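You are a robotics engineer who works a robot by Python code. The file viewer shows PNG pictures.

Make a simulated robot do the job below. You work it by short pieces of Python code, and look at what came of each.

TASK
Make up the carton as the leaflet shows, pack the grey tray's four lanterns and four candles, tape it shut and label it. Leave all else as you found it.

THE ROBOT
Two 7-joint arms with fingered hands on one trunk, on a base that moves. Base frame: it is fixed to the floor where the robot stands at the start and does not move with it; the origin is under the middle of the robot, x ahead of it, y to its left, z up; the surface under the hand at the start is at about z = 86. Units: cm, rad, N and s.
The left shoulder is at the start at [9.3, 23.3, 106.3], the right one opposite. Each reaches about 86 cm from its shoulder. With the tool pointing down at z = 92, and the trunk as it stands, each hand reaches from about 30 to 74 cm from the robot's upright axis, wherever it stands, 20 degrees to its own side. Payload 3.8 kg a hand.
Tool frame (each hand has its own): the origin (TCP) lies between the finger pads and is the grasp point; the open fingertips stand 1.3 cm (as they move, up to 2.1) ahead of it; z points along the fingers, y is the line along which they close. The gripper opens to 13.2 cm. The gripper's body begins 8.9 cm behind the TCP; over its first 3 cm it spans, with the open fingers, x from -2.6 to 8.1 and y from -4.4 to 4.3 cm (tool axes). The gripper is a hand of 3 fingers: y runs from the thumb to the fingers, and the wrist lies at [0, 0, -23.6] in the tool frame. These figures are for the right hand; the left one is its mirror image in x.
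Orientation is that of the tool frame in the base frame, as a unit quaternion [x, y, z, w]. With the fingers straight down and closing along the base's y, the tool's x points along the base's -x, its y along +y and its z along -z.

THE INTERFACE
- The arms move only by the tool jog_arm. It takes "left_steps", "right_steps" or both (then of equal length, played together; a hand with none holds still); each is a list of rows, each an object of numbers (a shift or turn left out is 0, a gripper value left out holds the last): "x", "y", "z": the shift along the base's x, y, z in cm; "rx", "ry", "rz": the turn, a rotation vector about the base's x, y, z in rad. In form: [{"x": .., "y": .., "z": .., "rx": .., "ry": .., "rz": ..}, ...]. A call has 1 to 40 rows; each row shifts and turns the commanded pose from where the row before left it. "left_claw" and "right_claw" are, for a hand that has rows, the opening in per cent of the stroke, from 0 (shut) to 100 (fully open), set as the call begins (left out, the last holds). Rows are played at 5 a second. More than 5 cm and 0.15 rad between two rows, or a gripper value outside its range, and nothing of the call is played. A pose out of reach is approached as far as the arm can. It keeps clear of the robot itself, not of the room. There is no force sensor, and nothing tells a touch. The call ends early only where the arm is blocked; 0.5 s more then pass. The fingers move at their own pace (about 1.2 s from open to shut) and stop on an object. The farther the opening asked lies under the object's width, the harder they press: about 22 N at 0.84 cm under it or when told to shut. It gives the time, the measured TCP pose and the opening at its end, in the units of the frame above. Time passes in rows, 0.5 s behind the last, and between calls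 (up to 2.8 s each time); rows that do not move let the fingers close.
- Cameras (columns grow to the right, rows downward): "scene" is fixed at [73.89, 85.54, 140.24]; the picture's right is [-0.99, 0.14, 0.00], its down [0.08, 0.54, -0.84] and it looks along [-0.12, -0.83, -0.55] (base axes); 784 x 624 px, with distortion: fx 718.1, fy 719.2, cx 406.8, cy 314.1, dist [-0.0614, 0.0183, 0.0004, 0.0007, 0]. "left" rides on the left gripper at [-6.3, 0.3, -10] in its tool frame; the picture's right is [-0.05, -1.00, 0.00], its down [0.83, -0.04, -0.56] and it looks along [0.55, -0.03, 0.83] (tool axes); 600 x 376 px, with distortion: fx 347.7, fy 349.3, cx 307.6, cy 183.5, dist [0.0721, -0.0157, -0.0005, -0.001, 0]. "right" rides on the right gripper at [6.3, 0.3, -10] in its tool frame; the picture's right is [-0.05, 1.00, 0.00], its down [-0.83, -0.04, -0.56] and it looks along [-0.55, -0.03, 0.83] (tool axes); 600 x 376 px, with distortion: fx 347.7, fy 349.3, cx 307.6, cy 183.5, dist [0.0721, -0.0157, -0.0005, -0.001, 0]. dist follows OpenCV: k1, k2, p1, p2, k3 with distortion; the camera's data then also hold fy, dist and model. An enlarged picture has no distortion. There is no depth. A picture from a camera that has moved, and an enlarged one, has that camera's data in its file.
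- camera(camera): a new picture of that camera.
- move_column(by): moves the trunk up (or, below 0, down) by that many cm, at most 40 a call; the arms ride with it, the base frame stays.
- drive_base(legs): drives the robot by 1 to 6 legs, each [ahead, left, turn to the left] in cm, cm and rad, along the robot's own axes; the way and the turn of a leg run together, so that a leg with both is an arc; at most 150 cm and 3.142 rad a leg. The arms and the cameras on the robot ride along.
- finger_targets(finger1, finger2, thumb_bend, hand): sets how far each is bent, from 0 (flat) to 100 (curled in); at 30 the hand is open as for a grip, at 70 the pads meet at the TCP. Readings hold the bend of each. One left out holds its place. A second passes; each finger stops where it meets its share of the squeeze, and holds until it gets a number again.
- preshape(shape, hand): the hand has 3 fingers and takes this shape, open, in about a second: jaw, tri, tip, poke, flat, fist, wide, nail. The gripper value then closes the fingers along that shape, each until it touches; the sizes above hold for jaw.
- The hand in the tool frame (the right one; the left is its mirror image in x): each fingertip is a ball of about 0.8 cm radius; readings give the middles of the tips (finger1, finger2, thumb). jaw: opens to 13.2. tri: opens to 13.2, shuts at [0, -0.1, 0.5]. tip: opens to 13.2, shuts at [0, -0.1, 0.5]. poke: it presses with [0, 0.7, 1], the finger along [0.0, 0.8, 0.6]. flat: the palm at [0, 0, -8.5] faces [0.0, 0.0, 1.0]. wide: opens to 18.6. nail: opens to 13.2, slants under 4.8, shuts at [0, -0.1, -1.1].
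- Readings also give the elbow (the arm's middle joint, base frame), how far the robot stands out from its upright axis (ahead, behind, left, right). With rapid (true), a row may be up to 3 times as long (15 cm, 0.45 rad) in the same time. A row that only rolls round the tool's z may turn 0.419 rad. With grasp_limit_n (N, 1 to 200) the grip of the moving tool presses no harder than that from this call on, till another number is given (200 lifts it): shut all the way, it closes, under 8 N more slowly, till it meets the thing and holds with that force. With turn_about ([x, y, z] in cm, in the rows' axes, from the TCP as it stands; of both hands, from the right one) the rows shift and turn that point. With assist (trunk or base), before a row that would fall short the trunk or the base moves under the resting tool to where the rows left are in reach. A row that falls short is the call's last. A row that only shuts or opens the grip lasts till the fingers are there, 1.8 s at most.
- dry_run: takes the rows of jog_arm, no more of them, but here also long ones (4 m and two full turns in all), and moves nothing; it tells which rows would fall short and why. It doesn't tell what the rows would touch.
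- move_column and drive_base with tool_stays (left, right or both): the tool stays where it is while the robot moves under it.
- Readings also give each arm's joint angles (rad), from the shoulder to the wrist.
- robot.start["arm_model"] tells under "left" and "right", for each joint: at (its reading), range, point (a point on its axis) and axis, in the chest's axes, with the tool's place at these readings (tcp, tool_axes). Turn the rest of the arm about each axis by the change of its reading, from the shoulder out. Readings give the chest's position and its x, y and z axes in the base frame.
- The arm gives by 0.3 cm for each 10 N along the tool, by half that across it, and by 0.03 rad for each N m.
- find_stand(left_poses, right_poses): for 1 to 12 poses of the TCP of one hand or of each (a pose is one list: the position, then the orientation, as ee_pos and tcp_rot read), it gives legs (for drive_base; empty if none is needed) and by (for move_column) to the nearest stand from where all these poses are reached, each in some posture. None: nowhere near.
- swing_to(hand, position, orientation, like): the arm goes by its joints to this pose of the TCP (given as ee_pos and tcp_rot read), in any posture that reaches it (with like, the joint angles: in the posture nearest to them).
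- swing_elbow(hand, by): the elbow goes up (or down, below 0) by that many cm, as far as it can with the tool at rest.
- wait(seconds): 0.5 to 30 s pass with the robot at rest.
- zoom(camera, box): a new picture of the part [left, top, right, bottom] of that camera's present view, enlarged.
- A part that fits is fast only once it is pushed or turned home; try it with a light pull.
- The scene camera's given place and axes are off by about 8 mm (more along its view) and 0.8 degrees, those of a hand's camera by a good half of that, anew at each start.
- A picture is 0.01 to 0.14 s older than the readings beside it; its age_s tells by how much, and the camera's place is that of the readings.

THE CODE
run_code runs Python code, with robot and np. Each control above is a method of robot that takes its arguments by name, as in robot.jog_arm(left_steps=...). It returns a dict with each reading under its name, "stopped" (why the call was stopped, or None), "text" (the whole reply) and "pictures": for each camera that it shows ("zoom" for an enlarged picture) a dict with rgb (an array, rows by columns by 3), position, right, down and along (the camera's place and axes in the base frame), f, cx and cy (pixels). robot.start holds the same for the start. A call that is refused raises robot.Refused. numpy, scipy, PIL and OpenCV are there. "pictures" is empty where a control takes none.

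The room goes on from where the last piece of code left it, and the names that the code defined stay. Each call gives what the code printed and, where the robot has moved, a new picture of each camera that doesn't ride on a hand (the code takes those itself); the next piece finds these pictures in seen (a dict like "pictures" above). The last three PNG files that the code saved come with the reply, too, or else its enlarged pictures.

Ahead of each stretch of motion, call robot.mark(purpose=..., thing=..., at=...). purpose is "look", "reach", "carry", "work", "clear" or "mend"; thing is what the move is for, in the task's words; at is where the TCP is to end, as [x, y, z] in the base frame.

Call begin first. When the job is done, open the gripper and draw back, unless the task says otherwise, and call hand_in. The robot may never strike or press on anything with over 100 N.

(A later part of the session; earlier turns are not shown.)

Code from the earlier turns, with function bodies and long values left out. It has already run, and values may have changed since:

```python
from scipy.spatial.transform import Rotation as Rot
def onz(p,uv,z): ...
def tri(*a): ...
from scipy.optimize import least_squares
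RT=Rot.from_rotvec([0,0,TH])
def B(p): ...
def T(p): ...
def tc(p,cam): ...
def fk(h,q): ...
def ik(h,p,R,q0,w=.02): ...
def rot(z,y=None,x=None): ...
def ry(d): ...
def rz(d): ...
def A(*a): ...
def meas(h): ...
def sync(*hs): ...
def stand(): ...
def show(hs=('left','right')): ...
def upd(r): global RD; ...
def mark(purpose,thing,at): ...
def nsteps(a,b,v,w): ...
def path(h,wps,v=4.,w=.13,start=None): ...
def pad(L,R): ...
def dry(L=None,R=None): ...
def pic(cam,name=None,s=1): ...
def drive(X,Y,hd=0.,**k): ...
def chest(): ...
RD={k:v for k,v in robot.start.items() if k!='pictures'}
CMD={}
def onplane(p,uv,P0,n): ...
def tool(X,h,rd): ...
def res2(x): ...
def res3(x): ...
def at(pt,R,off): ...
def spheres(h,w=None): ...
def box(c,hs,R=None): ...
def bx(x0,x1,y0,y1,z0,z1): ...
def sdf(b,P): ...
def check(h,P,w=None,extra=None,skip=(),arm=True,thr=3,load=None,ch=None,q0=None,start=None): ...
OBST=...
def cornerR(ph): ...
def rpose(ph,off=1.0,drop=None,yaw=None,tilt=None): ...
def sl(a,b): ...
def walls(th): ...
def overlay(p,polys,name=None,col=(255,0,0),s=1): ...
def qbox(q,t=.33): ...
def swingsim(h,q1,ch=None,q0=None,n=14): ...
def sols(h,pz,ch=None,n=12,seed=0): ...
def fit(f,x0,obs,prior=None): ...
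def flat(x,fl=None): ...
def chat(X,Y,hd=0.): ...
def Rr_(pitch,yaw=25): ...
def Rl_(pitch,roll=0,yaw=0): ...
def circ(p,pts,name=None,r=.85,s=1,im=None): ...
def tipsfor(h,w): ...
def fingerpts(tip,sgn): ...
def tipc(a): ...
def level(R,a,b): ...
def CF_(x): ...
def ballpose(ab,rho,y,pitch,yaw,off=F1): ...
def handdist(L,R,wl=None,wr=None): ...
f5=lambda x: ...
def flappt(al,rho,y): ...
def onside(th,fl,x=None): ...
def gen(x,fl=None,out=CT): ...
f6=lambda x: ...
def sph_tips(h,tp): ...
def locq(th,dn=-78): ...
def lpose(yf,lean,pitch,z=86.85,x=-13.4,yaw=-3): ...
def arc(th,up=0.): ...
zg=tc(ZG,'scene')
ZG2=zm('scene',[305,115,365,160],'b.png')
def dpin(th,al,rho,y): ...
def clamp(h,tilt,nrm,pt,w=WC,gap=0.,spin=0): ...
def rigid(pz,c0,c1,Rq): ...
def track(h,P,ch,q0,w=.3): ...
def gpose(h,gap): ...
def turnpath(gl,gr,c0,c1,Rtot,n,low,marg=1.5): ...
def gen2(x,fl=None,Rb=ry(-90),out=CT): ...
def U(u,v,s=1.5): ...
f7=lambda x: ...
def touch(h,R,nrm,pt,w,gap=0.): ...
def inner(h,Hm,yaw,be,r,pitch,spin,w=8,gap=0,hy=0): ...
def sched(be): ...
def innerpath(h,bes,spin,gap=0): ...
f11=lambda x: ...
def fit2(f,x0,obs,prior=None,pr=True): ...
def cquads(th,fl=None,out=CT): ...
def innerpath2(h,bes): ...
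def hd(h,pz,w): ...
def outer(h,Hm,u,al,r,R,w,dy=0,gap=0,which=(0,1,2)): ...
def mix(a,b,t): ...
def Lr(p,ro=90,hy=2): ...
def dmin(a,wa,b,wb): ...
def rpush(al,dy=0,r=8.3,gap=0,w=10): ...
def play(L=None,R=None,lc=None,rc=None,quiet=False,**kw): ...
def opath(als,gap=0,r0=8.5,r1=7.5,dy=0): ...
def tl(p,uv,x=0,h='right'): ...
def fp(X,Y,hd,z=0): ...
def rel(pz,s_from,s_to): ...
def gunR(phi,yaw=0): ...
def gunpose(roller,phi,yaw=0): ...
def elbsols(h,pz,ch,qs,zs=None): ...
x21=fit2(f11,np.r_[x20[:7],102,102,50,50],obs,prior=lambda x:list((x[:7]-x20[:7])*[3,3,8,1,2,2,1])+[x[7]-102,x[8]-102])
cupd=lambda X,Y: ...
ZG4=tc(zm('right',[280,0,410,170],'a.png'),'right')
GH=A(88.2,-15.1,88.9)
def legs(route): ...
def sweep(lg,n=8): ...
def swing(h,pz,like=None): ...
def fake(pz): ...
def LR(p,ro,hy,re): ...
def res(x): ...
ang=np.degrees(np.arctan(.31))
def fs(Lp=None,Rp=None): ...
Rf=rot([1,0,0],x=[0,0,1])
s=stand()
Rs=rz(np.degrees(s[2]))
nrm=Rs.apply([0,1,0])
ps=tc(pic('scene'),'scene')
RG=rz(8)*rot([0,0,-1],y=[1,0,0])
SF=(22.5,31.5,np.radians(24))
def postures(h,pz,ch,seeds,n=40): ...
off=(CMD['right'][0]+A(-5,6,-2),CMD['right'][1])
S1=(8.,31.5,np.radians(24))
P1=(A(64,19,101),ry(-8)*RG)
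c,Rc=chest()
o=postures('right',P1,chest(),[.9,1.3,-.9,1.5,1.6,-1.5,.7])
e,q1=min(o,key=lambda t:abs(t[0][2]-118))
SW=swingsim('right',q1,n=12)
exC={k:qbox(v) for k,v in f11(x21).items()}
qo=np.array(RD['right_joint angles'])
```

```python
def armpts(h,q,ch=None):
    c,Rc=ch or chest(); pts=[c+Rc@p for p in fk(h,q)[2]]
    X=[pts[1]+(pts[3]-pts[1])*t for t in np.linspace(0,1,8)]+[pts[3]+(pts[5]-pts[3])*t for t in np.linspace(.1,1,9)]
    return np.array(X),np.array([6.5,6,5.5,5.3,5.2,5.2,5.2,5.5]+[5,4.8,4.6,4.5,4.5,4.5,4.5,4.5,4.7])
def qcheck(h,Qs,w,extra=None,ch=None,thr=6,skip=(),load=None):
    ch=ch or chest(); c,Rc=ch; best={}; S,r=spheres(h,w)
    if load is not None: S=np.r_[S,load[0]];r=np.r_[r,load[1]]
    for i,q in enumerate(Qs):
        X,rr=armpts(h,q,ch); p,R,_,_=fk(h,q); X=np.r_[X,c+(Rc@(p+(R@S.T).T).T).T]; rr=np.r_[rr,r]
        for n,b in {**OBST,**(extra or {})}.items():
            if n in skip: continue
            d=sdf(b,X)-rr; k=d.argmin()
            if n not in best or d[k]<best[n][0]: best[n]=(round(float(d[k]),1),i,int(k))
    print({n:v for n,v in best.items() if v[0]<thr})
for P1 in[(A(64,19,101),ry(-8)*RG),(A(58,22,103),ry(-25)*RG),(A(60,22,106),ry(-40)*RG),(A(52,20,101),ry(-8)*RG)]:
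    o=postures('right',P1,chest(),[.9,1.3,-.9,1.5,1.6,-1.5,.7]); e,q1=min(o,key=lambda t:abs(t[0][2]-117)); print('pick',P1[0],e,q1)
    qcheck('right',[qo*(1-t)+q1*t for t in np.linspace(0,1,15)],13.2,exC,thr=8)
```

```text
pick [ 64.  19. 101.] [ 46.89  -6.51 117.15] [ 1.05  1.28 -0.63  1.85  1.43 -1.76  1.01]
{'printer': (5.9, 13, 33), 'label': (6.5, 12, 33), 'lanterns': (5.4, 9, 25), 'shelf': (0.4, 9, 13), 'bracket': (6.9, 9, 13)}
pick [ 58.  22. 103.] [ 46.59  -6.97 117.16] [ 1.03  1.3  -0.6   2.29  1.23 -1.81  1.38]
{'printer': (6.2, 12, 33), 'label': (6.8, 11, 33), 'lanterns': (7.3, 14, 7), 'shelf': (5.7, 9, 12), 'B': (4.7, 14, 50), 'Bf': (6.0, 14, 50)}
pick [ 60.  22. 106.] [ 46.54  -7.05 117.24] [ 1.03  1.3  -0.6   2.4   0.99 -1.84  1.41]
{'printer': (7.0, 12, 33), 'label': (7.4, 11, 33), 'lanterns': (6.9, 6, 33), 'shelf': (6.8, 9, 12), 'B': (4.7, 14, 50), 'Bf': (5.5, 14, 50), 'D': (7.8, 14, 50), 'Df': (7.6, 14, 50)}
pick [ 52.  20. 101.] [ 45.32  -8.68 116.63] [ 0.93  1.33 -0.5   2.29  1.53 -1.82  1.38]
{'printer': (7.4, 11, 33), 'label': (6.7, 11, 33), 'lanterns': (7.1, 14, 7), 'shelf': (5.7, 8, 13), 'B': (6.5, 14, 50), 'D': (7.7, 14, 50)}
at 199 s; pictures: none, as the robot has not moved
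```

```python
P1=(A(58,21,103),ry(-25)*RG)
o=postures('right',P1,chest(),[.9,1.3,-.9,1.5,1.6,-1.5,.7]); e,q1=min(o,key=lambda t:abs(t[0][2]-117)); print(e,q1)
qcheck('right',[qo*(1-t)+q1*t for t in np.linspace(0,1,15)],13.2,exC,thr=8)
mark('reach','tape gun',P1[0])
swing('right',P1,q1)
SF=(22.5,31.5,np.radians(24)); chF=chat(*SF)
qn=np.array(RD['right_joint angles'])
for s in sweep(legs([(22.5,31.5,24)]),3): qcheck('right',[qn],13.2,exC,chat(*s),thr=8); qcheck('left',[np.array(RD['left_joint angles'])],13.2,exC,chat(*s),thr=8)
pr=tc(pic('right','r.png',1.5),'right')
```

```text
[ 45.91  -7.94 117.18] [ 0.99  1.32 -0.56  2.3   1.24 -1.79  1.36]
{'printer': (6.0, 12, 33), 'label': (6.7, 11, 33), 'lanterns': (7.5, 14, 7), 'shelf': (5.8, 9, 12), 'B': (5.7, 14, 50), 'Bf': (6.9, 14, 50)}
t 202.2 stopped None stand [ 8.07 32.17  0.41]
right [ 57.99  21.02 103.12] err [-0.01  0.02  0.12] rerr [-0.11 -0.15  0.11] w 13.05 q [ 0.99  1.31 -0.56  2.3   1.23 -1.81  1.35] elb [ 46.09  -7.8  116.76]
{'printer': (7.8, 0, 33), 'lanterns': (6.7, 0, 7), 'shelf': (5.7, 0, 9), 'B': (6.1, 0, 50), 'Bf': (7.3, 0, 50)}
{}
{'lanterns': (6.7, 0, 7), 'shelf': (5.3, 0, 9), 'bracket': (7.4, 0, 7), 'B': (6.5, 0, 50), 'Bf': (7.8, 0, 50)}
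{}
{'lanterns': (6.7, 0, 7), 'shelf': (5.3, 0, 9), 'bracket': (6.0, 0, 7), 'A': (7.5, 0, 50), 'B': (7.0, 0, 50)}
{}
at 202 s; pictures: scene, r.png
```

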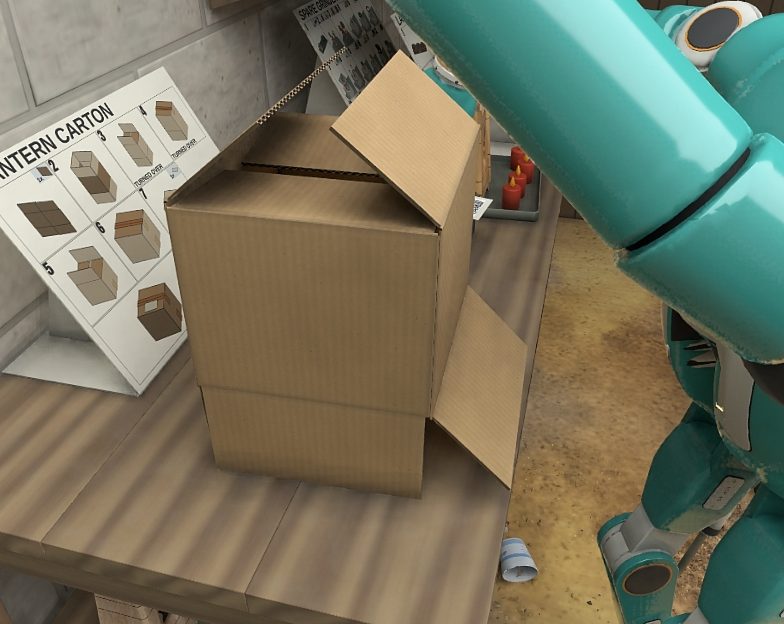

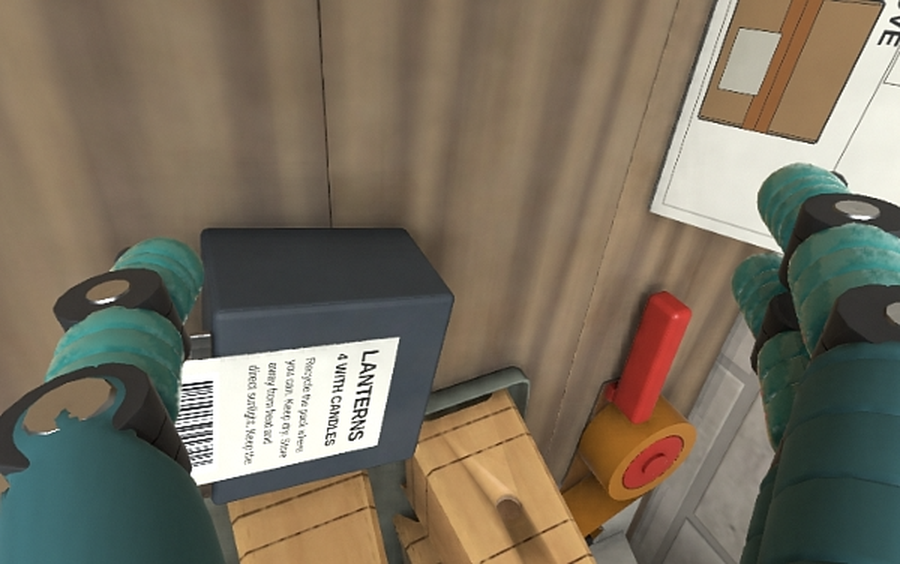

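```python
RA=pr
mark('reach','tape gun',rel(CMD['right'],stand(),SF)[0])
r=drive(*SF); print(cupd(*stand()[:2]))
pr=tc(pic('right','r.png',1.5),'right')
```

```text
t 204.2 stopped None stand [22.57 31.25  0.42]
left [ 58.94  52.09 149.43] err [0. 0. 0.] rerr [0. 0. 0.] w 13.01 q [ 1.58  0.78 -0.53  1.2  -0.09  1.23 -2.51] elb [ 36.98  77.16 123.07]
right [ 72.22  20.57 103.12] err [0. 0. 0.] rerr [0. 0. 0.] w 13.05 q [ 0.99  1.31 -0.56  2.3   1.23 -1.81  1.35] elb [ 60.32  -8.02 116.78]
29.7
at 204 s; pictures: scene, r.png
```

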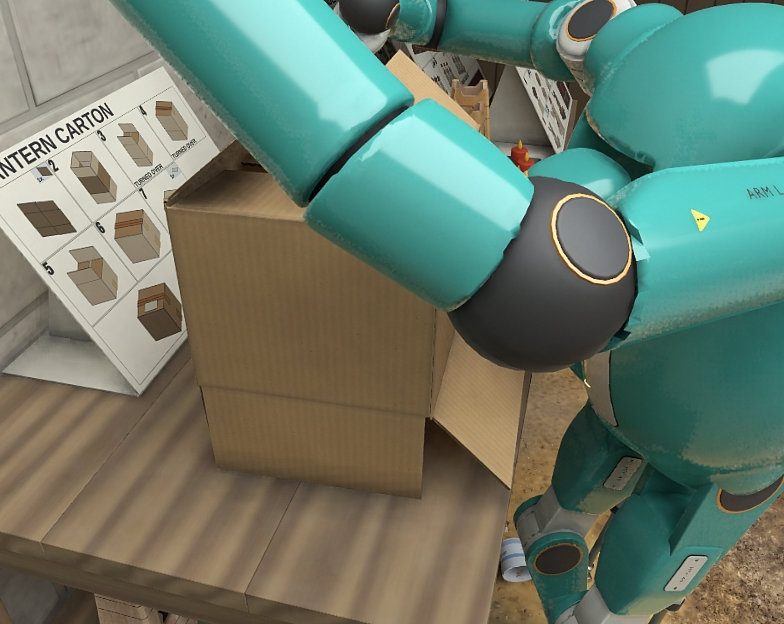

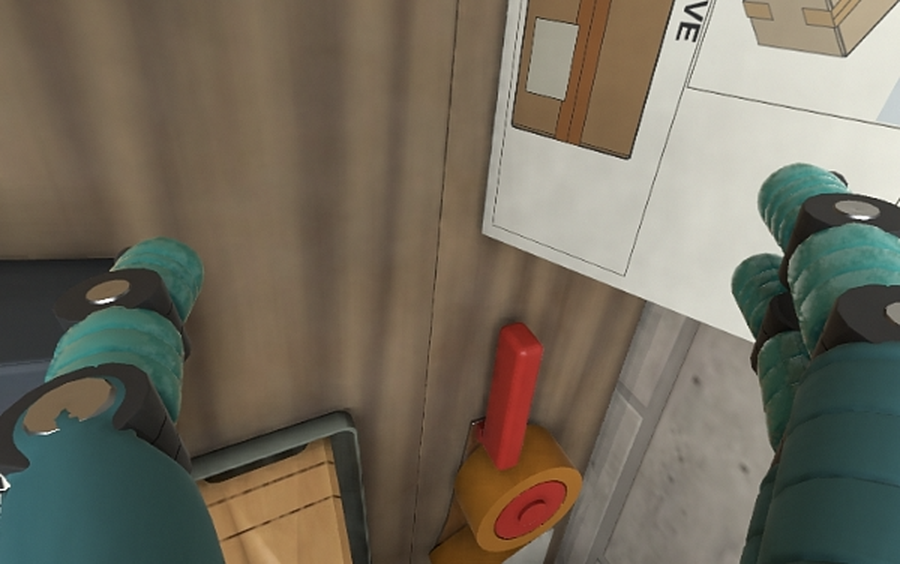

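```python
RB=pr
print('hub',tri((RA,U(659,468)),(RB,U(535,513))),tri((ZG4,(341,152)),(RB,U(535,513))))
def qtrack(h,P,ch=None,q0=None,w=.3):
    c,Rc=ch or chest(); q=np.array(RD[h+'_joint angles'] if q0 is None else q0); out=[];we=0
    for p,R in P:
        q,e=ik(h,Rc.T@(p-c),Rc.T@R.as_matrix(),q,w=w); out.append(q); we=max(we,e)
    el=np.array([c+Rc@fk(h,q)[2][3] for q in out]); print(h,'ik %.2f'%we,'q',q,'elb z',el[:,2].min().round(1),el[:,2].max().round(1),'end',el[-1]); return out
P0=(A(86,-1.5,96),ry(-5)*RG)
P=path('right',[(A(80,6,99),ry(-12)*RG),P0],v=3)
Pg=path('right',[(A(87.5,-6,91),ry(-4)*RG),(A(88.2,-15,90),ry(-4)*RG),(A(88.2,-15,88),ry(-4)*RG)],v=2,start=P0)
qcheck('right',qtrack('right',P),13.2,exC); qcheck('right',qtrack('right',P+Pg),13.2,exC,skip=('gun',)); t=dry(None,P+Pg)
```

```text
hub (array([ 88.51, -15.47,  91.75]), [0.07, 0.07]) (array([ 88.21, -15.09,  91.74]), [0.18, 0.18])
right ik 0.00 q [ 0.76  1.48 -0.53  1.38  1.49 -1.55  0.36] elb z 117.7 120.7 end [ 56.44 -13.13 117.84]
{'leaflet': (3.0, 5, 17), 'lanterns': (2.2, 7, 35), 'gun': (2.4, 9, 33), 'shelf': (2.0, 5, 7), 'bracket': (1.5, 9, 14)}
right ik 0.00 q [ 0.7   1.38 -0.58  0.85  1.5  -1.41 -0.13] elb z 114.6 120.7 end [ 56.92 -12.29 114.59]
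{'table': (0.3, 19, 33), 'leaflet': (3.0, 5, 17), 'tray': (5.4, 13, 33), 'lanterns': (2.2, 7, 35), 'wall': (4.4, 18, 25), 'shelf': (2.0, 5, 7), 'bracket': (1.5, 9, 14)}
every row is in reach
right fingertips at the last pose, as now bent (base frame): [[83.6, -47.7, 87.9], [83.0, -50.1, 87.9], [69.0, -45.3, 87.0]]
at 204 s; pictures: scene
```

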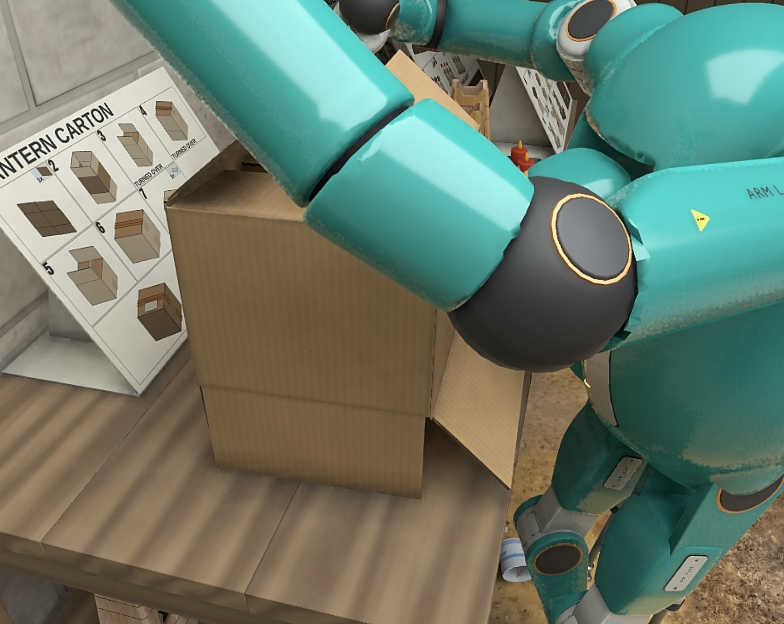

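```python
OBST['gun']=bx(83,94,-21,-9.6,86,92); OBST['handle']=bx(84,87.2,-9,3.8,86,91); OBST['roller']=bx(81.3,88,-28,-20,86,91.6)
P0=(A(87,-3,91.5),ry(-4)*RG)
P=path('right',[(A(77,9,96),ry(-13)*RG),(A(83,3,94),ry(-7)*RG),P0],v=2.6)
qcheck('right',qtrack('right',P),13.2,exC); t=dry(None,P); assert 'every row' in t
mark('reach','tape gun',P0[0])
play(None,P[:6]); 
if 111.5<T(RD['right_elbow'])[2]<120.5: play(None,P[6:])
pr=tc(pic('right','r.png',1.8),'right')
```

```text
right ik 0.00 q [ 0.74  1.41 -0.58  1.27  1.46 -1.49  0.28] elb z 115.9 119.6 end [ 56.98 -12.43 115.87]
{'table': (3.8, 12, 33), 'printer': (4.4, 3, 33), 'leaflet': (1.8, 6, 17), 'tray': (4.3, 11, 33), 'lanterns': (2.7, 9, 35), 'gun': (5.3, 12, 35), 'wall': (5.6, 12, 25), 'shelf': (3.1, 5, 7), 'bracket': (3.3, 12, 16), 'handle': (3.3, 12, 34)}
every row is in reach
right fingertips at the last pose, as now bent (base frame): [[87.0, -36.2, 91.4], [86.4, -38.5, 91.4], [72.4, -33.7, 90.5]]
t 205.9 stopped None stand [22.59 31.24  0.42]
right [77.23  8.85 95.79] err [ 0.23 -0.15 -0.21] rerr [ 0.11  0.08 -0.01] w 13.05 q [ 0.6   1.56 -0.45  2.    1.4  -1.45  0.91] elb [ 54.23 -15.32 118.96]
t 207.7 stopped None stand [22.59 31.23  0.42]
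right [86.94 -3.23 91.21] err [-0.06 -0.23 -0.29] rerr [-0.02  0.3   0.22] w 13.05 q [ 0.72  1.4  -0.53  1.26  1.44 -1.51  0.27] elb [ 57.15 -12.52 115.03]
at 208 s; pictures: scene, r.png
```

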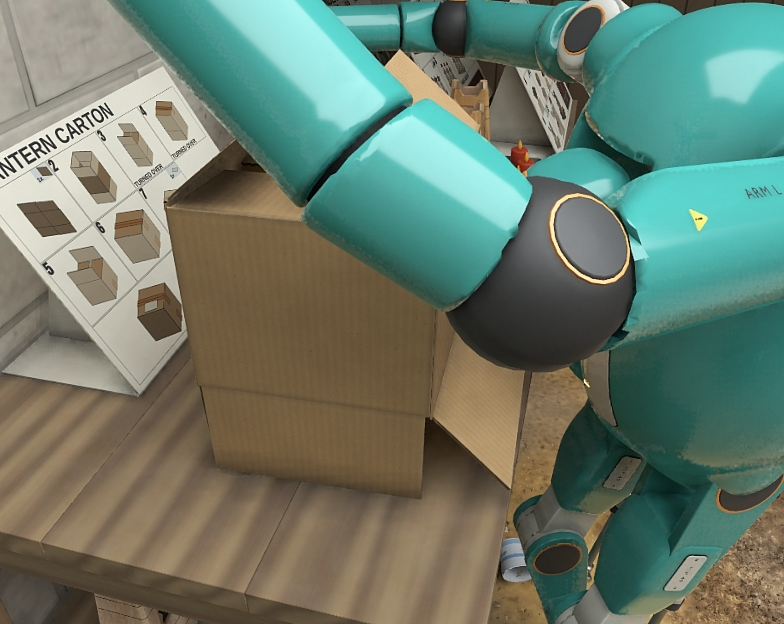

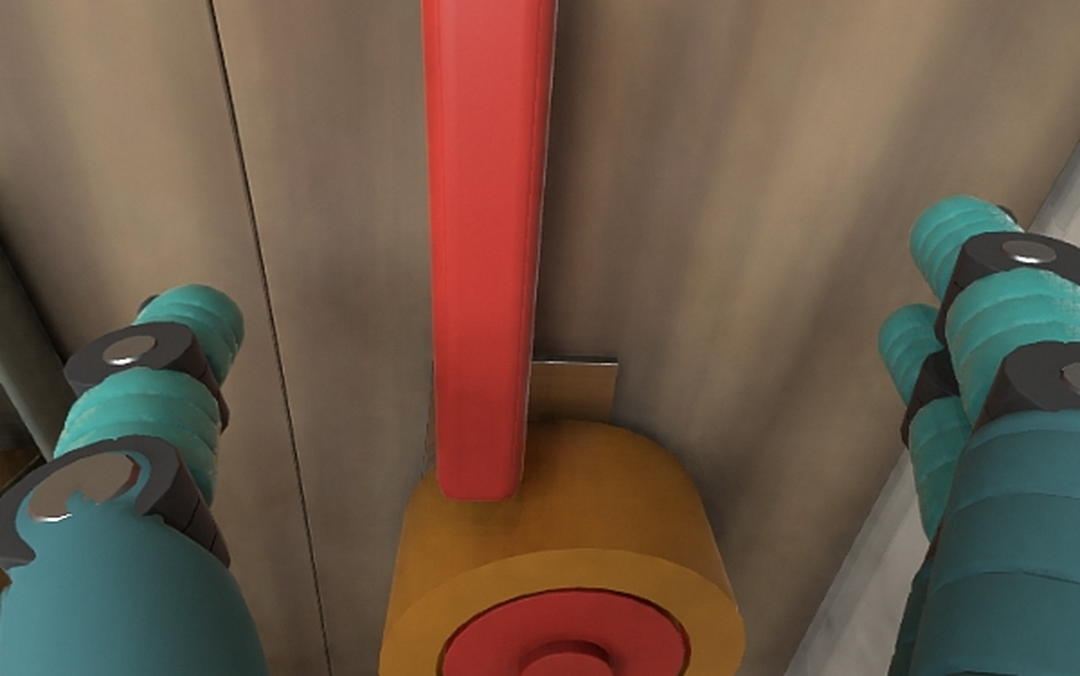

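```python
RCp=pr
def oz(p,uv,z): return np.array(onz(p,uv,z)).reshape(3)
top=[(RCp,U(*uv,1.8)) for uv in[(380,655),(745,635),(575,548),(470,567),(690,571)]]+[(RB,U(*uv)) for uv in[(581,483),(477,535),(540,466),(510,551)]]+[(ZG4,uv) for uv in[(406,95),(266,185),(352,52),(312,235)]]+[(zg,U(*uv,1.3)) for uv in[(165,255),(627,232),(390,327)]]
bot=[(RCp,U(*uv,1.8)) for uv in[(570,420),(660,447)]]+[(ZG4,(219,125))]+[(zg,U(*uv,1.3)) for uv in[(500,512),(215,497)]]
s=least_squares(lambda x:[np.linalg.norm(oz(p,uv,x[3])[:2]-x[:2])-x[2] for p,uv in top]+[np.linalg.norm(oz(p,uv,x[4])[:2]-x[:2])-x[2] for p,uv in bot],[88.3,-15.2,5.3,91.3,86.4],loss='soft_l1',f_scale=.1); print(s.x,s.fun.round(2))
zg2=tc(ZG2,'scene')
print('roller top',tri((zg2,U(639,252,1.3)),(ZG4,(250,329))),'blade tip',tri((zg2,U(400,270,1.3)),(ZG4,(281,301))),'blade root',tri((zg2,U(458,301,1.3)),(ZG4,(270,293))))
print('handle',[oz(RCp,U(*uv,1.8),90.8) for uv in[(440,495),(518,495),(425,5),(555,5)]],oz(RB,U(527,335),90.8),'plate',oz(RCp,U(617,360,1.8),86.2))
print('roller r',100/1.3*np.linalg.norm(zg2['position']-A(83,-26,91.5))/zg2['f'])
```

```text
[ 88.23 -14.94   5.46  91.59  86.91] [-0.25 -0.01  0.01  0.01  0.01 -0.38  0.02  0.8   0.25 -0.37  0.17 -0.02 -0.05  0.14 -0.19 -0.52  0.04  0.    0.27 -0.33  0.26]
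roller top (array([ 82.26, -25.42,  91.79]), [0.27, 0.27]) blade tip (array([ 84.83, -24.28,  91.67]), [0.33, 0.33]) blade root (array([ 83.76, -23.26,  91.76]), [0.3, 0.3])
handle [array([84.7 , -8.51, 90.8 ]), array([86.61, -8.48, 90.8 ]), array([84.62,  2.21, 90.8 ]), array([86.57,  2.38, 90.8 ])] [84.34  5.47 90.8 ] plate [89.67 -7.58 86.2 ]
roller r 1.244001333358778
at 208 s; pictures: none, as the robot has not moved
```

```python
GH=A(88.3,-15.1,89.15); Rg0=ry(-3)*RG
P=path('right',[(A(88.15,-8,90.2),Rg0),(A(88.3,-14,89.2),Rg0,2.),(A(88.33,-15.1,88.5),Rg0,1.)],v=2.5)
qcheck('right',qtrack('right',P),13.2,exC,skip=('gun',)); t=dry(None,P); assert 'every row' in t
mark('reach','tape gun',P[-1][0])
play(None,P)
pr=tc(pic('right','r.png',1.8),'right')
```

```text
right ik 0.00 q [ 0.74  1.36 -0.55  0.81  1.46 -1.45 -0.16] elb z 114.4 115.1 end [ 57.48 -11.61 114.37]
{'table': (0.9, 8, 33), 'tray': (5.4, 0, 33), 'lanterns': (4.0, 8, 12), 'wall': (4.3, 6, 25), 'bracket': (1.9, 2, 16), 'handle': (1.7, 2, 35), 'roller': (2.7, 8, 35)}
every row is in reach
right fingertips at the last pose, as now bent (base frame): [[83.7, -47.9, 88.3], [83.1, -50.2, 88.3], [69.1, -45.4, 87.6]]
t 210.0 stopped None stand [22.59 31.24  0.42]
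right [ 88.4  -15.12  88.6 ] err [ 0.07 -0.02  0.1 ] rerr [-0.03 -0.03  0.06] w 13.05 q [ 0.73  1.35 -0.53  0.81  1.44 -1.46 -0.16] elb [ 57.14 -11.49 114.34]
at 210 s; pictures: scene, r.png
```

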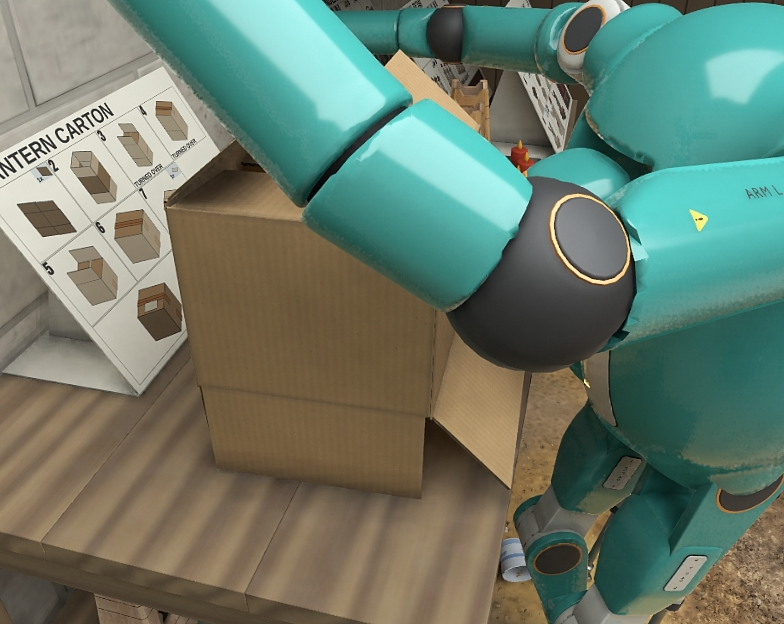

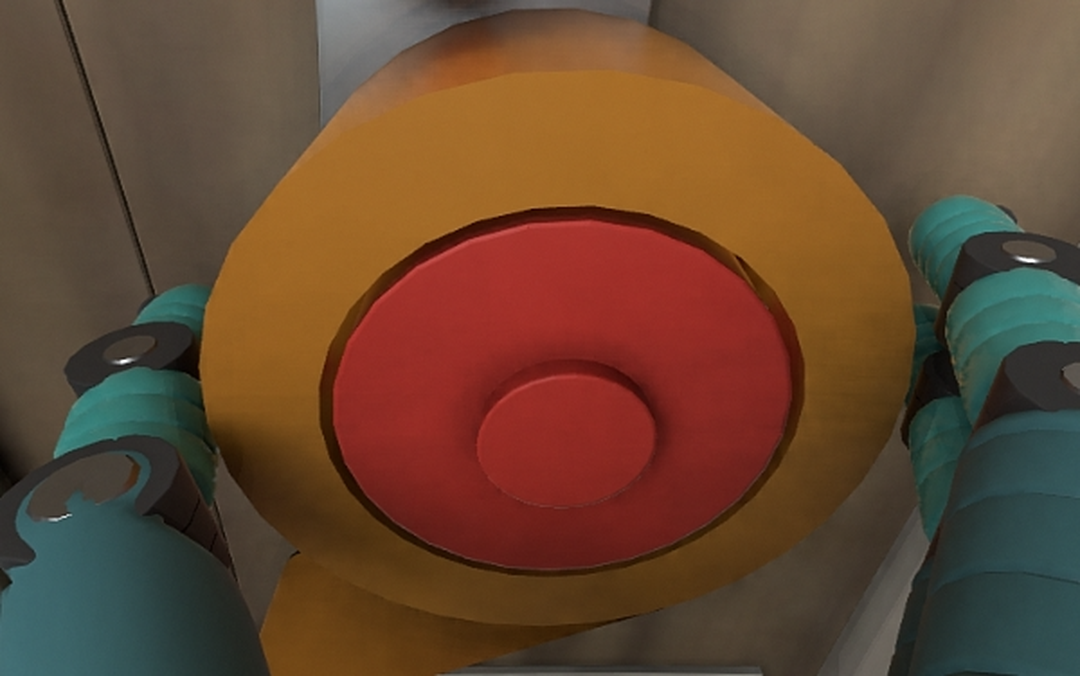

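```python
G0=pr
def fitroll(p,pts,x0,r=None):
    s=least_squares(lambda x:[np.linalg.norm(oz(p,uv,91.6)[:2]-x[:2])-x[2] for uv in pts],x0); return s.x
print(fitroll(pr,[U(*uv,1.8) for uv in[(200,350),(915,330),(560,71),(555,625),(232,245),(838,160),(760,572),(300,555)]],[88.3,-15,5.4]))
HOME=meas('right')
play(None,[CMD['right']],None,0); print(RD['right_bend'],RD['right_fingertips'])
G1=tc(pic('right','a.png',1.5),'right')
mark('carry','tape gun',CMD['right'][0]+A(0,0,2))
play(None,path('right',[(CMD['right'][0]+A(0,.5,2),None)],v=.7)); print(RD['right_bend'],RD['right_fingertips'])
G2=tc(pic('right','b.png',1.5),'right')
```

```text
[ 88.42 -15.19   5.39]
t 211.9 stopped None stand [22.59 31.24  0.42]
right [ 88.36 -15.13  88.6 ] err [ 0.03 -0.03  0.1 ] rerr [-0.18 -0.07 -0.11] w 10.05 q [ 0.72  1.36 -0.53  0.81  1.44 -1.46 -0.15] elb [ 57.64 -11.5  114.39]
[41.0, 41.0, 39.0] [[1.21, 5.6, 0.63], [-1.13, 5.58, 0.49], [-0.07, -6.06, 0.38]]
t 213.6 stopped None stand [22.59 31.24  0.42]
right [ 88.45 -14.48  90.56] err [0.12 0.12 0.06] rerr [ 0.17 -0.14  0.06] w 9.79 q [ 0.73  1.38 -0.51  0.86  1.45 -1.5  -0.12] elb [ 57.35 -11.68 114.84]
[41.0, 41.0, 40.0] [[1.21, 5.6, 0.63], [-1.13, 5.58, 0.49], [-0.1, -6.02, 0.37]]
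at 214 s; pictures: scene, a.png, b.png
```

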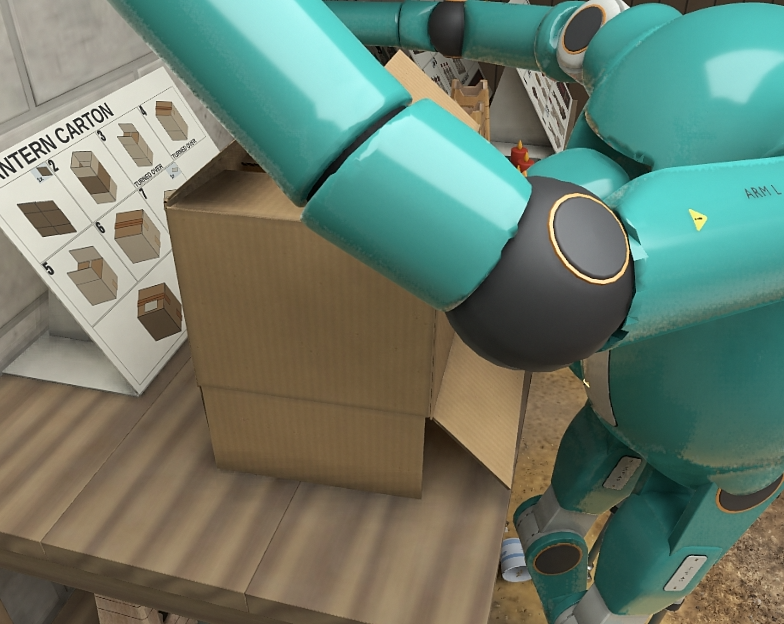

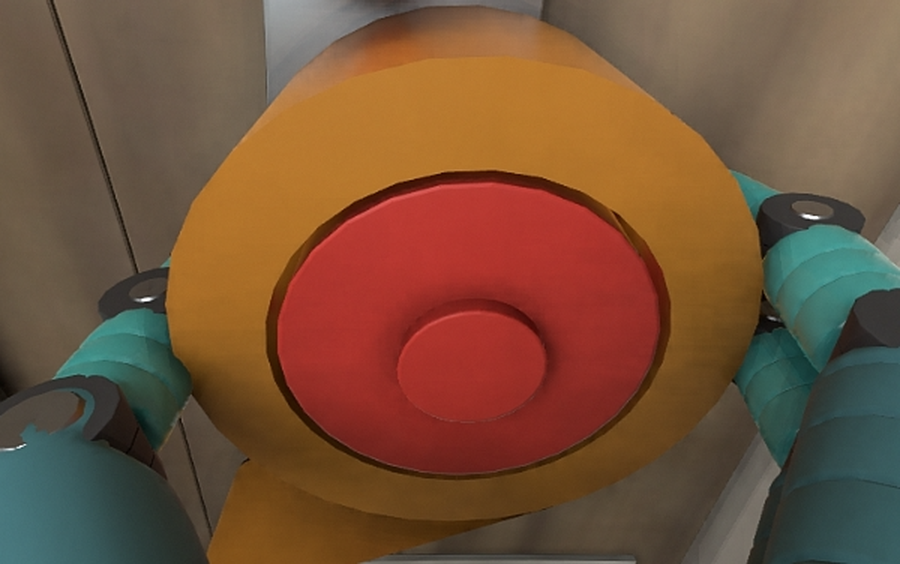

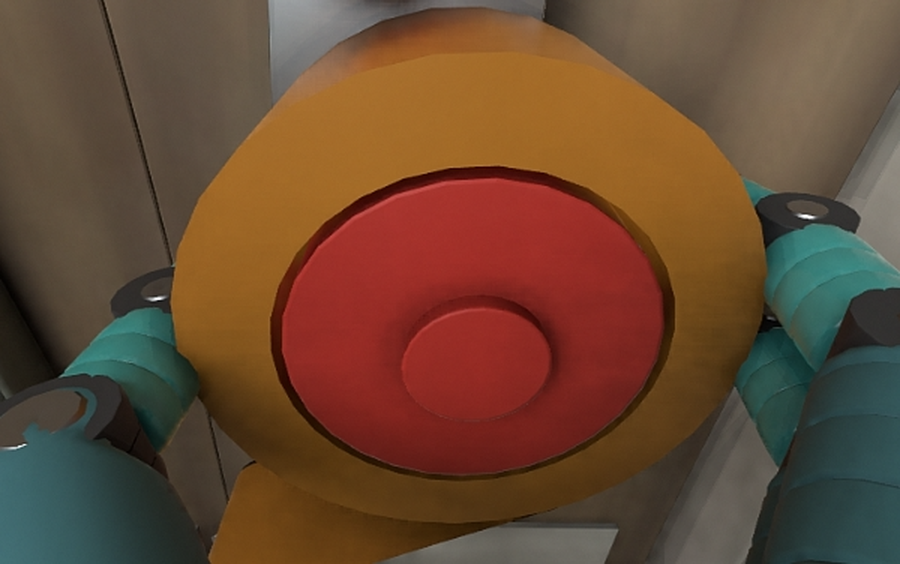

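```python
GH=A(88.42,-15.19,89.15); HG=(HOME[0]-GH,HOME[1]); ROL=A(82.35,-25.6,89.15)-GH; print(HG[0],ROL)
gs=[(A(3.*np.cos(a),3.*np.sin(a),0),2.6) for a in np.arange(0,6.2,.785)]+[(A(-2.8,y,-.2),1.7) for y in np.arange(7,20,2.)]+[(ROL+A(0,0,z),1.35) for z in(-1.8,0,1.8)]+[(ROL+A(2.2,1.3,z),.8) for z in(-2,2)]+[(A(-3,-7,z),1.2) for z in(-1.5,1.5)]
GS=np.array([g[0] for g in gs]); Gr=np.array([g[1] for g in gs])
gload=lambda:(HG[1].inv().apply(GS-HG[0]),Gr)
def gh(o,Rg): return (np.array(o,float)+Rg.apply(HG[0]),Rg*HG[1])
def gunpose(roller,phi,yaw=0):
    Rg=gunR(phi,yaw); return gh(np.array(roller)-Rg.apply(ROL),Rg)
I_=Rot.identity(); Rend=gunR(88,18)*ry(12)
W=[gh((87,-10,91.5),rz(3)),gh((84,-3,93.5),rz(6)),gh((81.5,4,98),mix(rz(6),Rend,.15)),gh((81,10,105),mix(rz(6),Rend,.5)),gh((82,14,112),Rend)]
P=path('right',W,v=2.5,w=.11)
Qs=qtrack('right',P); qcheck('right',Qs,10,exC,skip=('gun','handle','roller'),load=gload(),thr=5); t=dry(None,P); print(len(P),P[-1][1].apply([0,0,1]),Rend.apply([0,1,0]))
STP=(3.5,61,0); lg=legs([(10,38,15),(3.5,61,0)])
for s in sweep(lg,3): print(s.round(2),cupd(*s[:2]),rel(P[-1],stand(),s)[0],end=' '); qcheck('right',Qs[-1:],10,exC,chat(*s),skip=('gun','handle','roller'),load=gload(),thr=6)
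```

```text
[-0.02  0.07 -0.55] [ -6.07 -10.41   0.  ]
right ik 0.01 q [ 0.02  0.73  0.41  2.33  0.57 -0.74  1.72] elb z 94.7 123.6 end [ 42.09 -11.05  94.66]
{'table': (2.2, 0, 68), 'leaflet': (1.2, 1, 67), 'tray': (0.7, 24, 7), 'lanterns': (-6.0, 24, 11), 'candles': (-4.4, 24, 7), 'shelf': (0.2, 11, 8), 'bracket': (0.6, 11, 13)}
every row is in reach
right fingertips at the last pose, as now bent (base frame): [[82.9, -23.1, 114.1], [82.8, -23.5, 111.8], [81.7, -11.9, 110.9]]
25 [ 0.89  0.45 -0.01] [-0.01  0.03  1.  ]
[18.27 33.27  0.37] 33.0 [ 77.16  13.15 112.06] {'table': (3.5, 0, 7), 'tray': (2.4, 0, 7), 'lanterns': (-2.8, 0, 13), 'candles': (0.7, 0, 9)}
[14.07 35.53  0.32] 36.9 [ 71.8   12.29 112.06] {'lanterns': (1.3, 0, 14), 'candles': (5.2, 0, 10)}
[10.   38.    0.26] 41.0 [ 66.4   11.72 112.06] {'lanterns': (5.8, 0, 15)}
[ 7.16 45.47  0.17] 48.9 [ 61.06  14.37 112.06] {}
[ 4.99 53.16  0.09] 56.7 [ 55.98  17.48 112.06] {}
[ 3.5  61.01  0.  ] 64.4 [ 51.18  21.02 112.06] {}
at 214 s; pictures: scene
```

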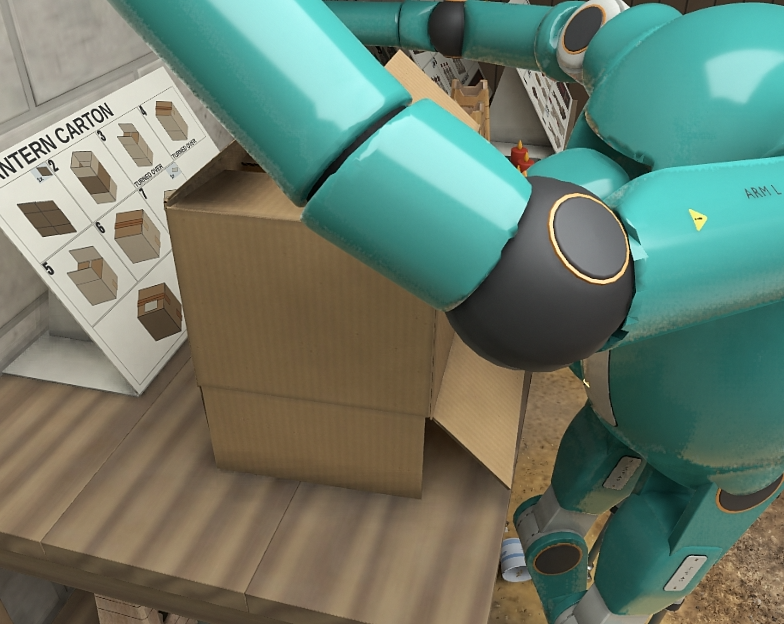

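```python
W=[gh((87.3,-11,91.5),rz(4)),gh((85,-4,92.5),rz(20)),gh((81,3,95.5),rz(35)*ry(-3)),gh((77,9,99.5),rz(45)*ry(-8))]
P=path('right',W,v=2.5,w=.11)
Qs=qtrack('right',P); qcheck('right',Qs,10,exC,skip=('gun','handle','roller'),load=gload(),thr=5); t=dry(None,P); print(len(P))
lg=legs([(9,36,18),(3.5,60,0)])
for s in sweep(lg,3): print(s.round(2),cupd(*s[:2]),rel(P[-1],stand(),s)[0],end=' '); qcheck('right',Qs[-1:],10,exC,chat(*s),skip=('gun','handle','roller'),load=gload(),thr=6)
```

```text
right ik 0.00 q [ 0.57  1.62 -0.35  1.91  1.63 -1.43 -0.02] elb z 115.2 120.5 end [ 53.22 -15.75 120.53]
{'table': (2.2, 0, 68), 'printer': (4.4, 10, 65), 'leaflet': (2.1, 1, 67), 'lanterns': (1.2, 9, 37), 'shelf': (2.2, 12, 7), 'bracket': (1.3, 2, 16)}
every row is in reach
right fingertips at the last pose, as now bent (base frame): [[79.0, -16.6, 99.3], [80.2, -18.7, 99.5], [69.9, -23.6, 97.3]]
13
[18.   32.67  0.39] 32.6 [71.57  8.57 98.95] {'printer': (3.6, 0, 62), 'label': (5.0, 0, 62), 'lanterns': (-0.8, 0, 70), 'shelf': (2.3, 0, 12), 'bracket': (4.3, 0, 11)}
[13.47 34.25  0.35] 36.0 [66.14  8.24 98.95] {'printer': (2.9, 0, 33), 'label': (3.6, 0, 61), 'lanterns': (-4.2, 0, 70), 'shelf': (2.4, 0, 12)}
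[ 9.   36.    0.31] 39.8 [60.7   8.12 98.95] {'printer': (2.8, 0, 57), 'label': (2.8, 0, 57), 'lanterns': (-4.4, 0, 70), 'shelf': (4.1, 0, 14)}
[ 6.33 43.8   0.21] 47.9 [54.83 10.66 98.95] {'printer': (2.5, 0, 68), 'label': (2.7, 0, 73), 'lanterns': (-1.9, 0, 70)}
[ 4.49 51.83  0.1 ] 55.8 [49.26 13.81 98.95] {'printer': (2.1, 0, 68), 'label': (2.5, 0, 71), 'lanterns': (1.3, 0, 70)}
[ 3.5  60.01 -0.  ] 63.5 [44.05 17.52 98.95] {'printer': (5.8, 0, 60), 'label': (4.4, 0, 71)}
at 214 s; pictures: scene
```

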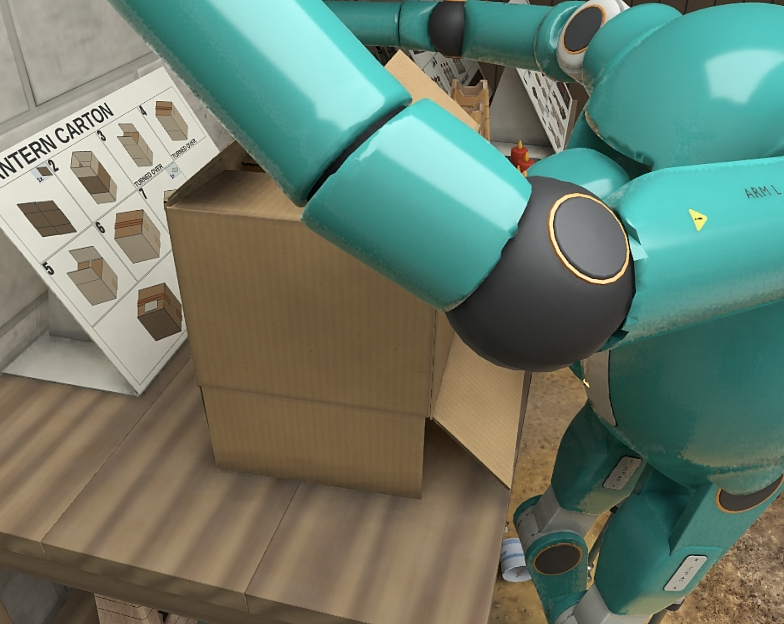

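```python
W=[gh((87.3,-11,91.2),rz(5)),gh((85,-4,92.3),rz(22)*ry(-2)),gh((81.5,4,95.5),rz(38)*ry(-4)),gh((77,15.5,99.8),ry(-9)*rz(52))]
P=path('right',W,v=2.5,w=.11)
Qs=qtrack('right',P); qcheck('right',Qs,10,exC,skip=('gun','handle','roller'),load=gload(),thr=5); t=dry(None,P); print(len(P)); assert 'every row' in t
lg=legs([(9.5,33,23),(3.5,58,0)])
for s in sweep(lg,3): print(s.round(2),cupd(*s[:2]),rel(P[-1],stand(),s)[0],end=' '); qcheck('right',Qs[-1:],10,exC,chat(*s),skip=('gun','handle','roller'),load=gload(),thr=6)
mark('carry','tape gun',P[-1][0])
ok=play(None,P[:9])
if ok and 111.5<T(RD['right_elbow'])[2]<119.5: play(None,P[9:])
G3=tc(pic('right','b.png',1.5),'right')
```

```text
right ik 0.00 q [ 0.86  1.4  -0.52  1.97  1.42 -1.64  0.09] elb z 115.2 117.8 end [ 58.24 -11.14 116.99]
{'table': (2.1, 0, 68), 'printer': (4.8, 8, 66), 'leaflet': (1.8, 9, 25), 'lanterns': (2.4, 8, 37), 'shelf': (4.8, 12, 11), 'bracket': (1.6, 0, 16)}
every row is in reach
right fingertips at the last pose, as now bent (base frame): [[81.0, -10.2, 99.2], [82.4, -12.1, 99.6], [72.7, -18.3, 98.0]]
15
[18.22 31.8   0.42] 31.7 [72.54 15.71 99.25] {'printer': (5.9, 0, 61), 'lanterns': (4.9, 0, 70), 'shelf': (5.0, 0, 10)}
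[13.86 32.38  0.41] 34.2 [68.07 15.92 99.25] {'printer': (3.9, 0, 33), 'label': (5.8, 0, 33), 'lanterns': (4.3, 0, 68), 'shelf': (5.1, 0, 10)}
[ 9.5 33.   0.4] 37.1 [63.6  16.16 99.25] {'printer': (3.4, 0, 57), 'label': (3.6, 0, 33), 'lanterns': (4.5, 0, 68)}
[ 6.39 41.05  0.27] 45.5 [57.75 17.14 99.25] {'printer': (3.4, 0, 57), 'label': (3.6, 0, 33), 'lanterns': (5.0, 0, 68), 'B': (4.8, 0, 67), 'Bn': (5.0, 0, 67), 'D': (5.0, 0, 67), 'Dn': (5.1, 0, 67)}
[ 4.37 49.44  0.13] 53.7 [52.09 18.89 99.25] {'printer': (3.7, 0, 68), 'label': (3.7, 0, 68), 'B': (5.3, 0, 66), 'Bn': (5.6, 0, 66), 'D': (5.1, 0, 66), 'Dn': (4.0, 0, 67)}
[ 3.5  58.02 -0.  ] 61.7 [46.71 21.38 99.25] {'printer': (5.5, 0, 71), 'label': (4.0, 0, 68), 'Dn': (5.1, 0, 65)}
t 215.9 stopped None stand [22.59 31.24  0.42]
right [81.66  3.98 94.96] err [ 0.19 -0.09  0.01] rerr [-0.17 -0.16  0.26] w 9.79 q [ 0.61  1.51 -0.44  1.65  1.54 -1.47 -0.1 ] elb [ 54.93 -14.6  117.53]
t 217.6 stopped None stand [22.59 31.24  0.42]
right [76.95 15.49 99.14] err [-0.07 -0.03 -0.11] rerr [ 0.15  0.24 -0.21] w 9.77 q [ 0.86  1.41 -0.52  1.98  1.43 -1.64  0.1 ] elb [ 58.4  -11.22 116.96]
at 218 s; pictures: scene, b.png
```

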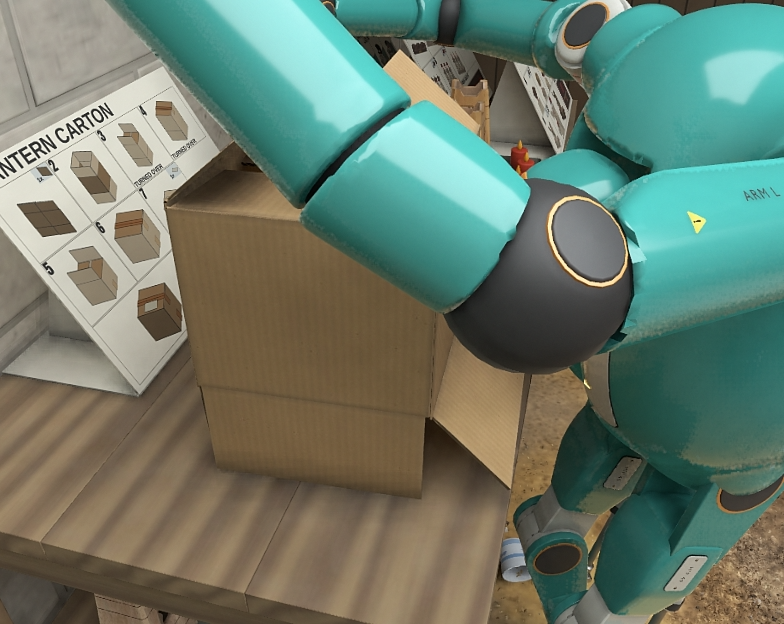

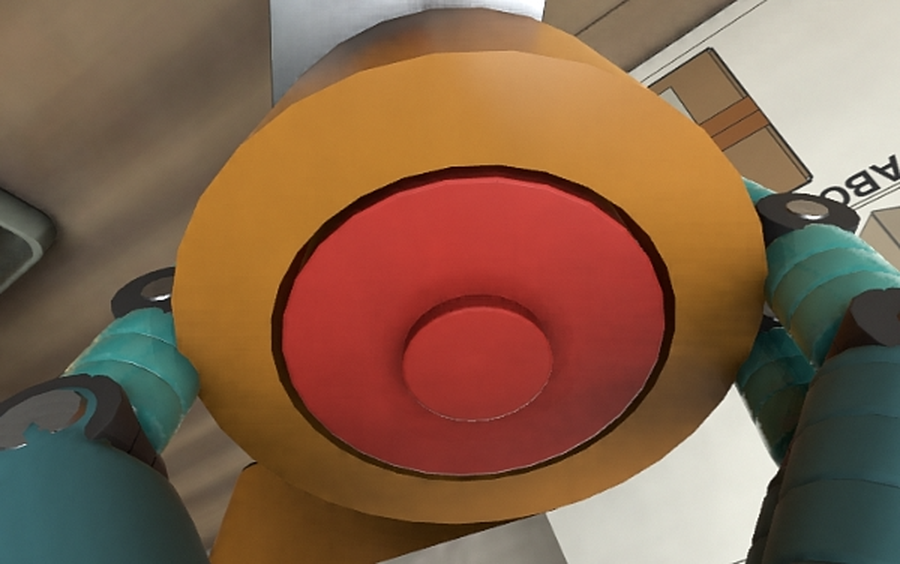

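```python
for k in('gun','handle','roller'): OBST.pop(k)
lg=legs([(9.5,33,23),(4,50,8),(3.5,61.5,0)]); qn=np.array(RD['right_joint angles'])
for s in sweep(lg,2): print(s.round(2),rel(CMD['right'],stand(),s)[0],end=' '); qcheck('right',[qn],10,exC,chat(*s),load=gload(),thr=5)
lg=legs([(9.5,33,23),(3,61.5,0)])
for s in sweep(lg,4)[4:]: print(s.round(2),rel(CMD['right'],stand(),s)[0],end=' '); qcheck('right',[qn],10,exC,chat(*s),load=gload(),thr=5)
```

```text
[16.04 32.09  0.41] [70.31 15.81 99.25] {'printer': (4.7, 0, 56), 'lanterns': (4.3, 0, 70)}
[ 9.5 33.   0.4] [63.6  16.16 99.25] {'printer': (3.2, 0, 57), 'label': (3.3, 0, 33), 'lanterns': (4.5, 0, 68)}
[ 6.19 41.33  0.27] [57.63 17.57 99.25] {'printer': (3.3, 0, 33), 'label': (3.5, 0, 68), 'B': (4.5, 0, 67), 'Bn': (4.7, 0, 67), 'D': (4.6, 0, 67), 'Dn': (4.6, 0, 67)}
[ 4.   50.01  0.14] [51.89 19.75 99.25] {'printer': (3.4, 0, 68), 'label': (3.4, 0, 68), 'D': (4.9, 0, 66), 'Dn': (3.7, 0, 67)}
[ 3.55 55.75  0.07] [49.21 22.22 99.25] {'printer': (3.8, 0, 68), 'label': (3.4, 0, 68), 'D': (4.8, 0, 64), 'Dn': (3.8, 0, 65)}
[ 3.5  61.51 -0.  ] [46.71 24.88 99.25] {'label': (4.1, 0, 68), 'B': (4.3, 0, 21), 'Bn': (4.8, 0, 54), 'D': (4.2, 0, 50), 'Dn': (4.1, 0, 63)}
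[ 6.81 39.85  0.3 ] [58.94 17.68 99.25] {'printer': (3.3, 0, 33), 'label': (3.6, 0, 33), 'B': (4.3, 0, 67), 'Bn': (4.5, 0, 67), 'D': (4.6, 0, 67), 'Dn': (4.8, 0, 67)}
[ 4.81 46.93  0.2 ] [54.47 19.65 99.25] {'printer': (3.4, 0, 68), 'label': (3.4, 0, 68), 'B': (4.0, 0, 66), 'Bn': (4.3, 0, 66), 'D': (4.0, 0, 66), 'Dn': (3.0, 0, 67)}
[ 3.54 54.17  0.1 ] [50.21 22.05 99.25] {'printer': (3.4, 0, 68), 'label': (3.4, 0, 68), 'B': (4.6, 0, 64), 'Bn': (4.9, 0, 64), 'D': (4.4, 0, 64), 'Dn': (3.5, 0, 65)}
[ 3.   61.51 -0.  ] [46.21 24.88 99.25] {'label': (4.3, 0, 68), 'B': (4.2, 0, 21), 'Bn': (4.8, 0, 54), 'D': (4.6, 0, 50), 'Dn': (4.4, 0, 63)}
at 218 s; pictures: none, as the robot has not moved
```

```python
mark('carry','tape gun',A(46.2,24.9,99.3))
r=upd(robot.drive_base(legs=lg)); sync(); show()
pl=tc(pic('left','l.png',1.5),'left')
```

```text
t 221.5 stopped None stand [ 2.78 61.85  0.  ]
left [ 44.79  66.06 149.44] err [0. 0. 0.] rerr [0. 0. 0.] w 13.01 q [ 1.59  0.78 -0.53  1.2  -0.1   1.22 -2.5 ] elb [ 34.83  97.76 123.09]
right [46.08 25.44 99.26] err [0. 0. 0.] rerr [0. 0. 0.] w 9.77 q [ 0.85  1.41 -0.52  1.98  1.43 -1.63  0.1 ] elb [ 18.35   8.12 117.03]
at 222 s; pictures: scene, l.png
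```

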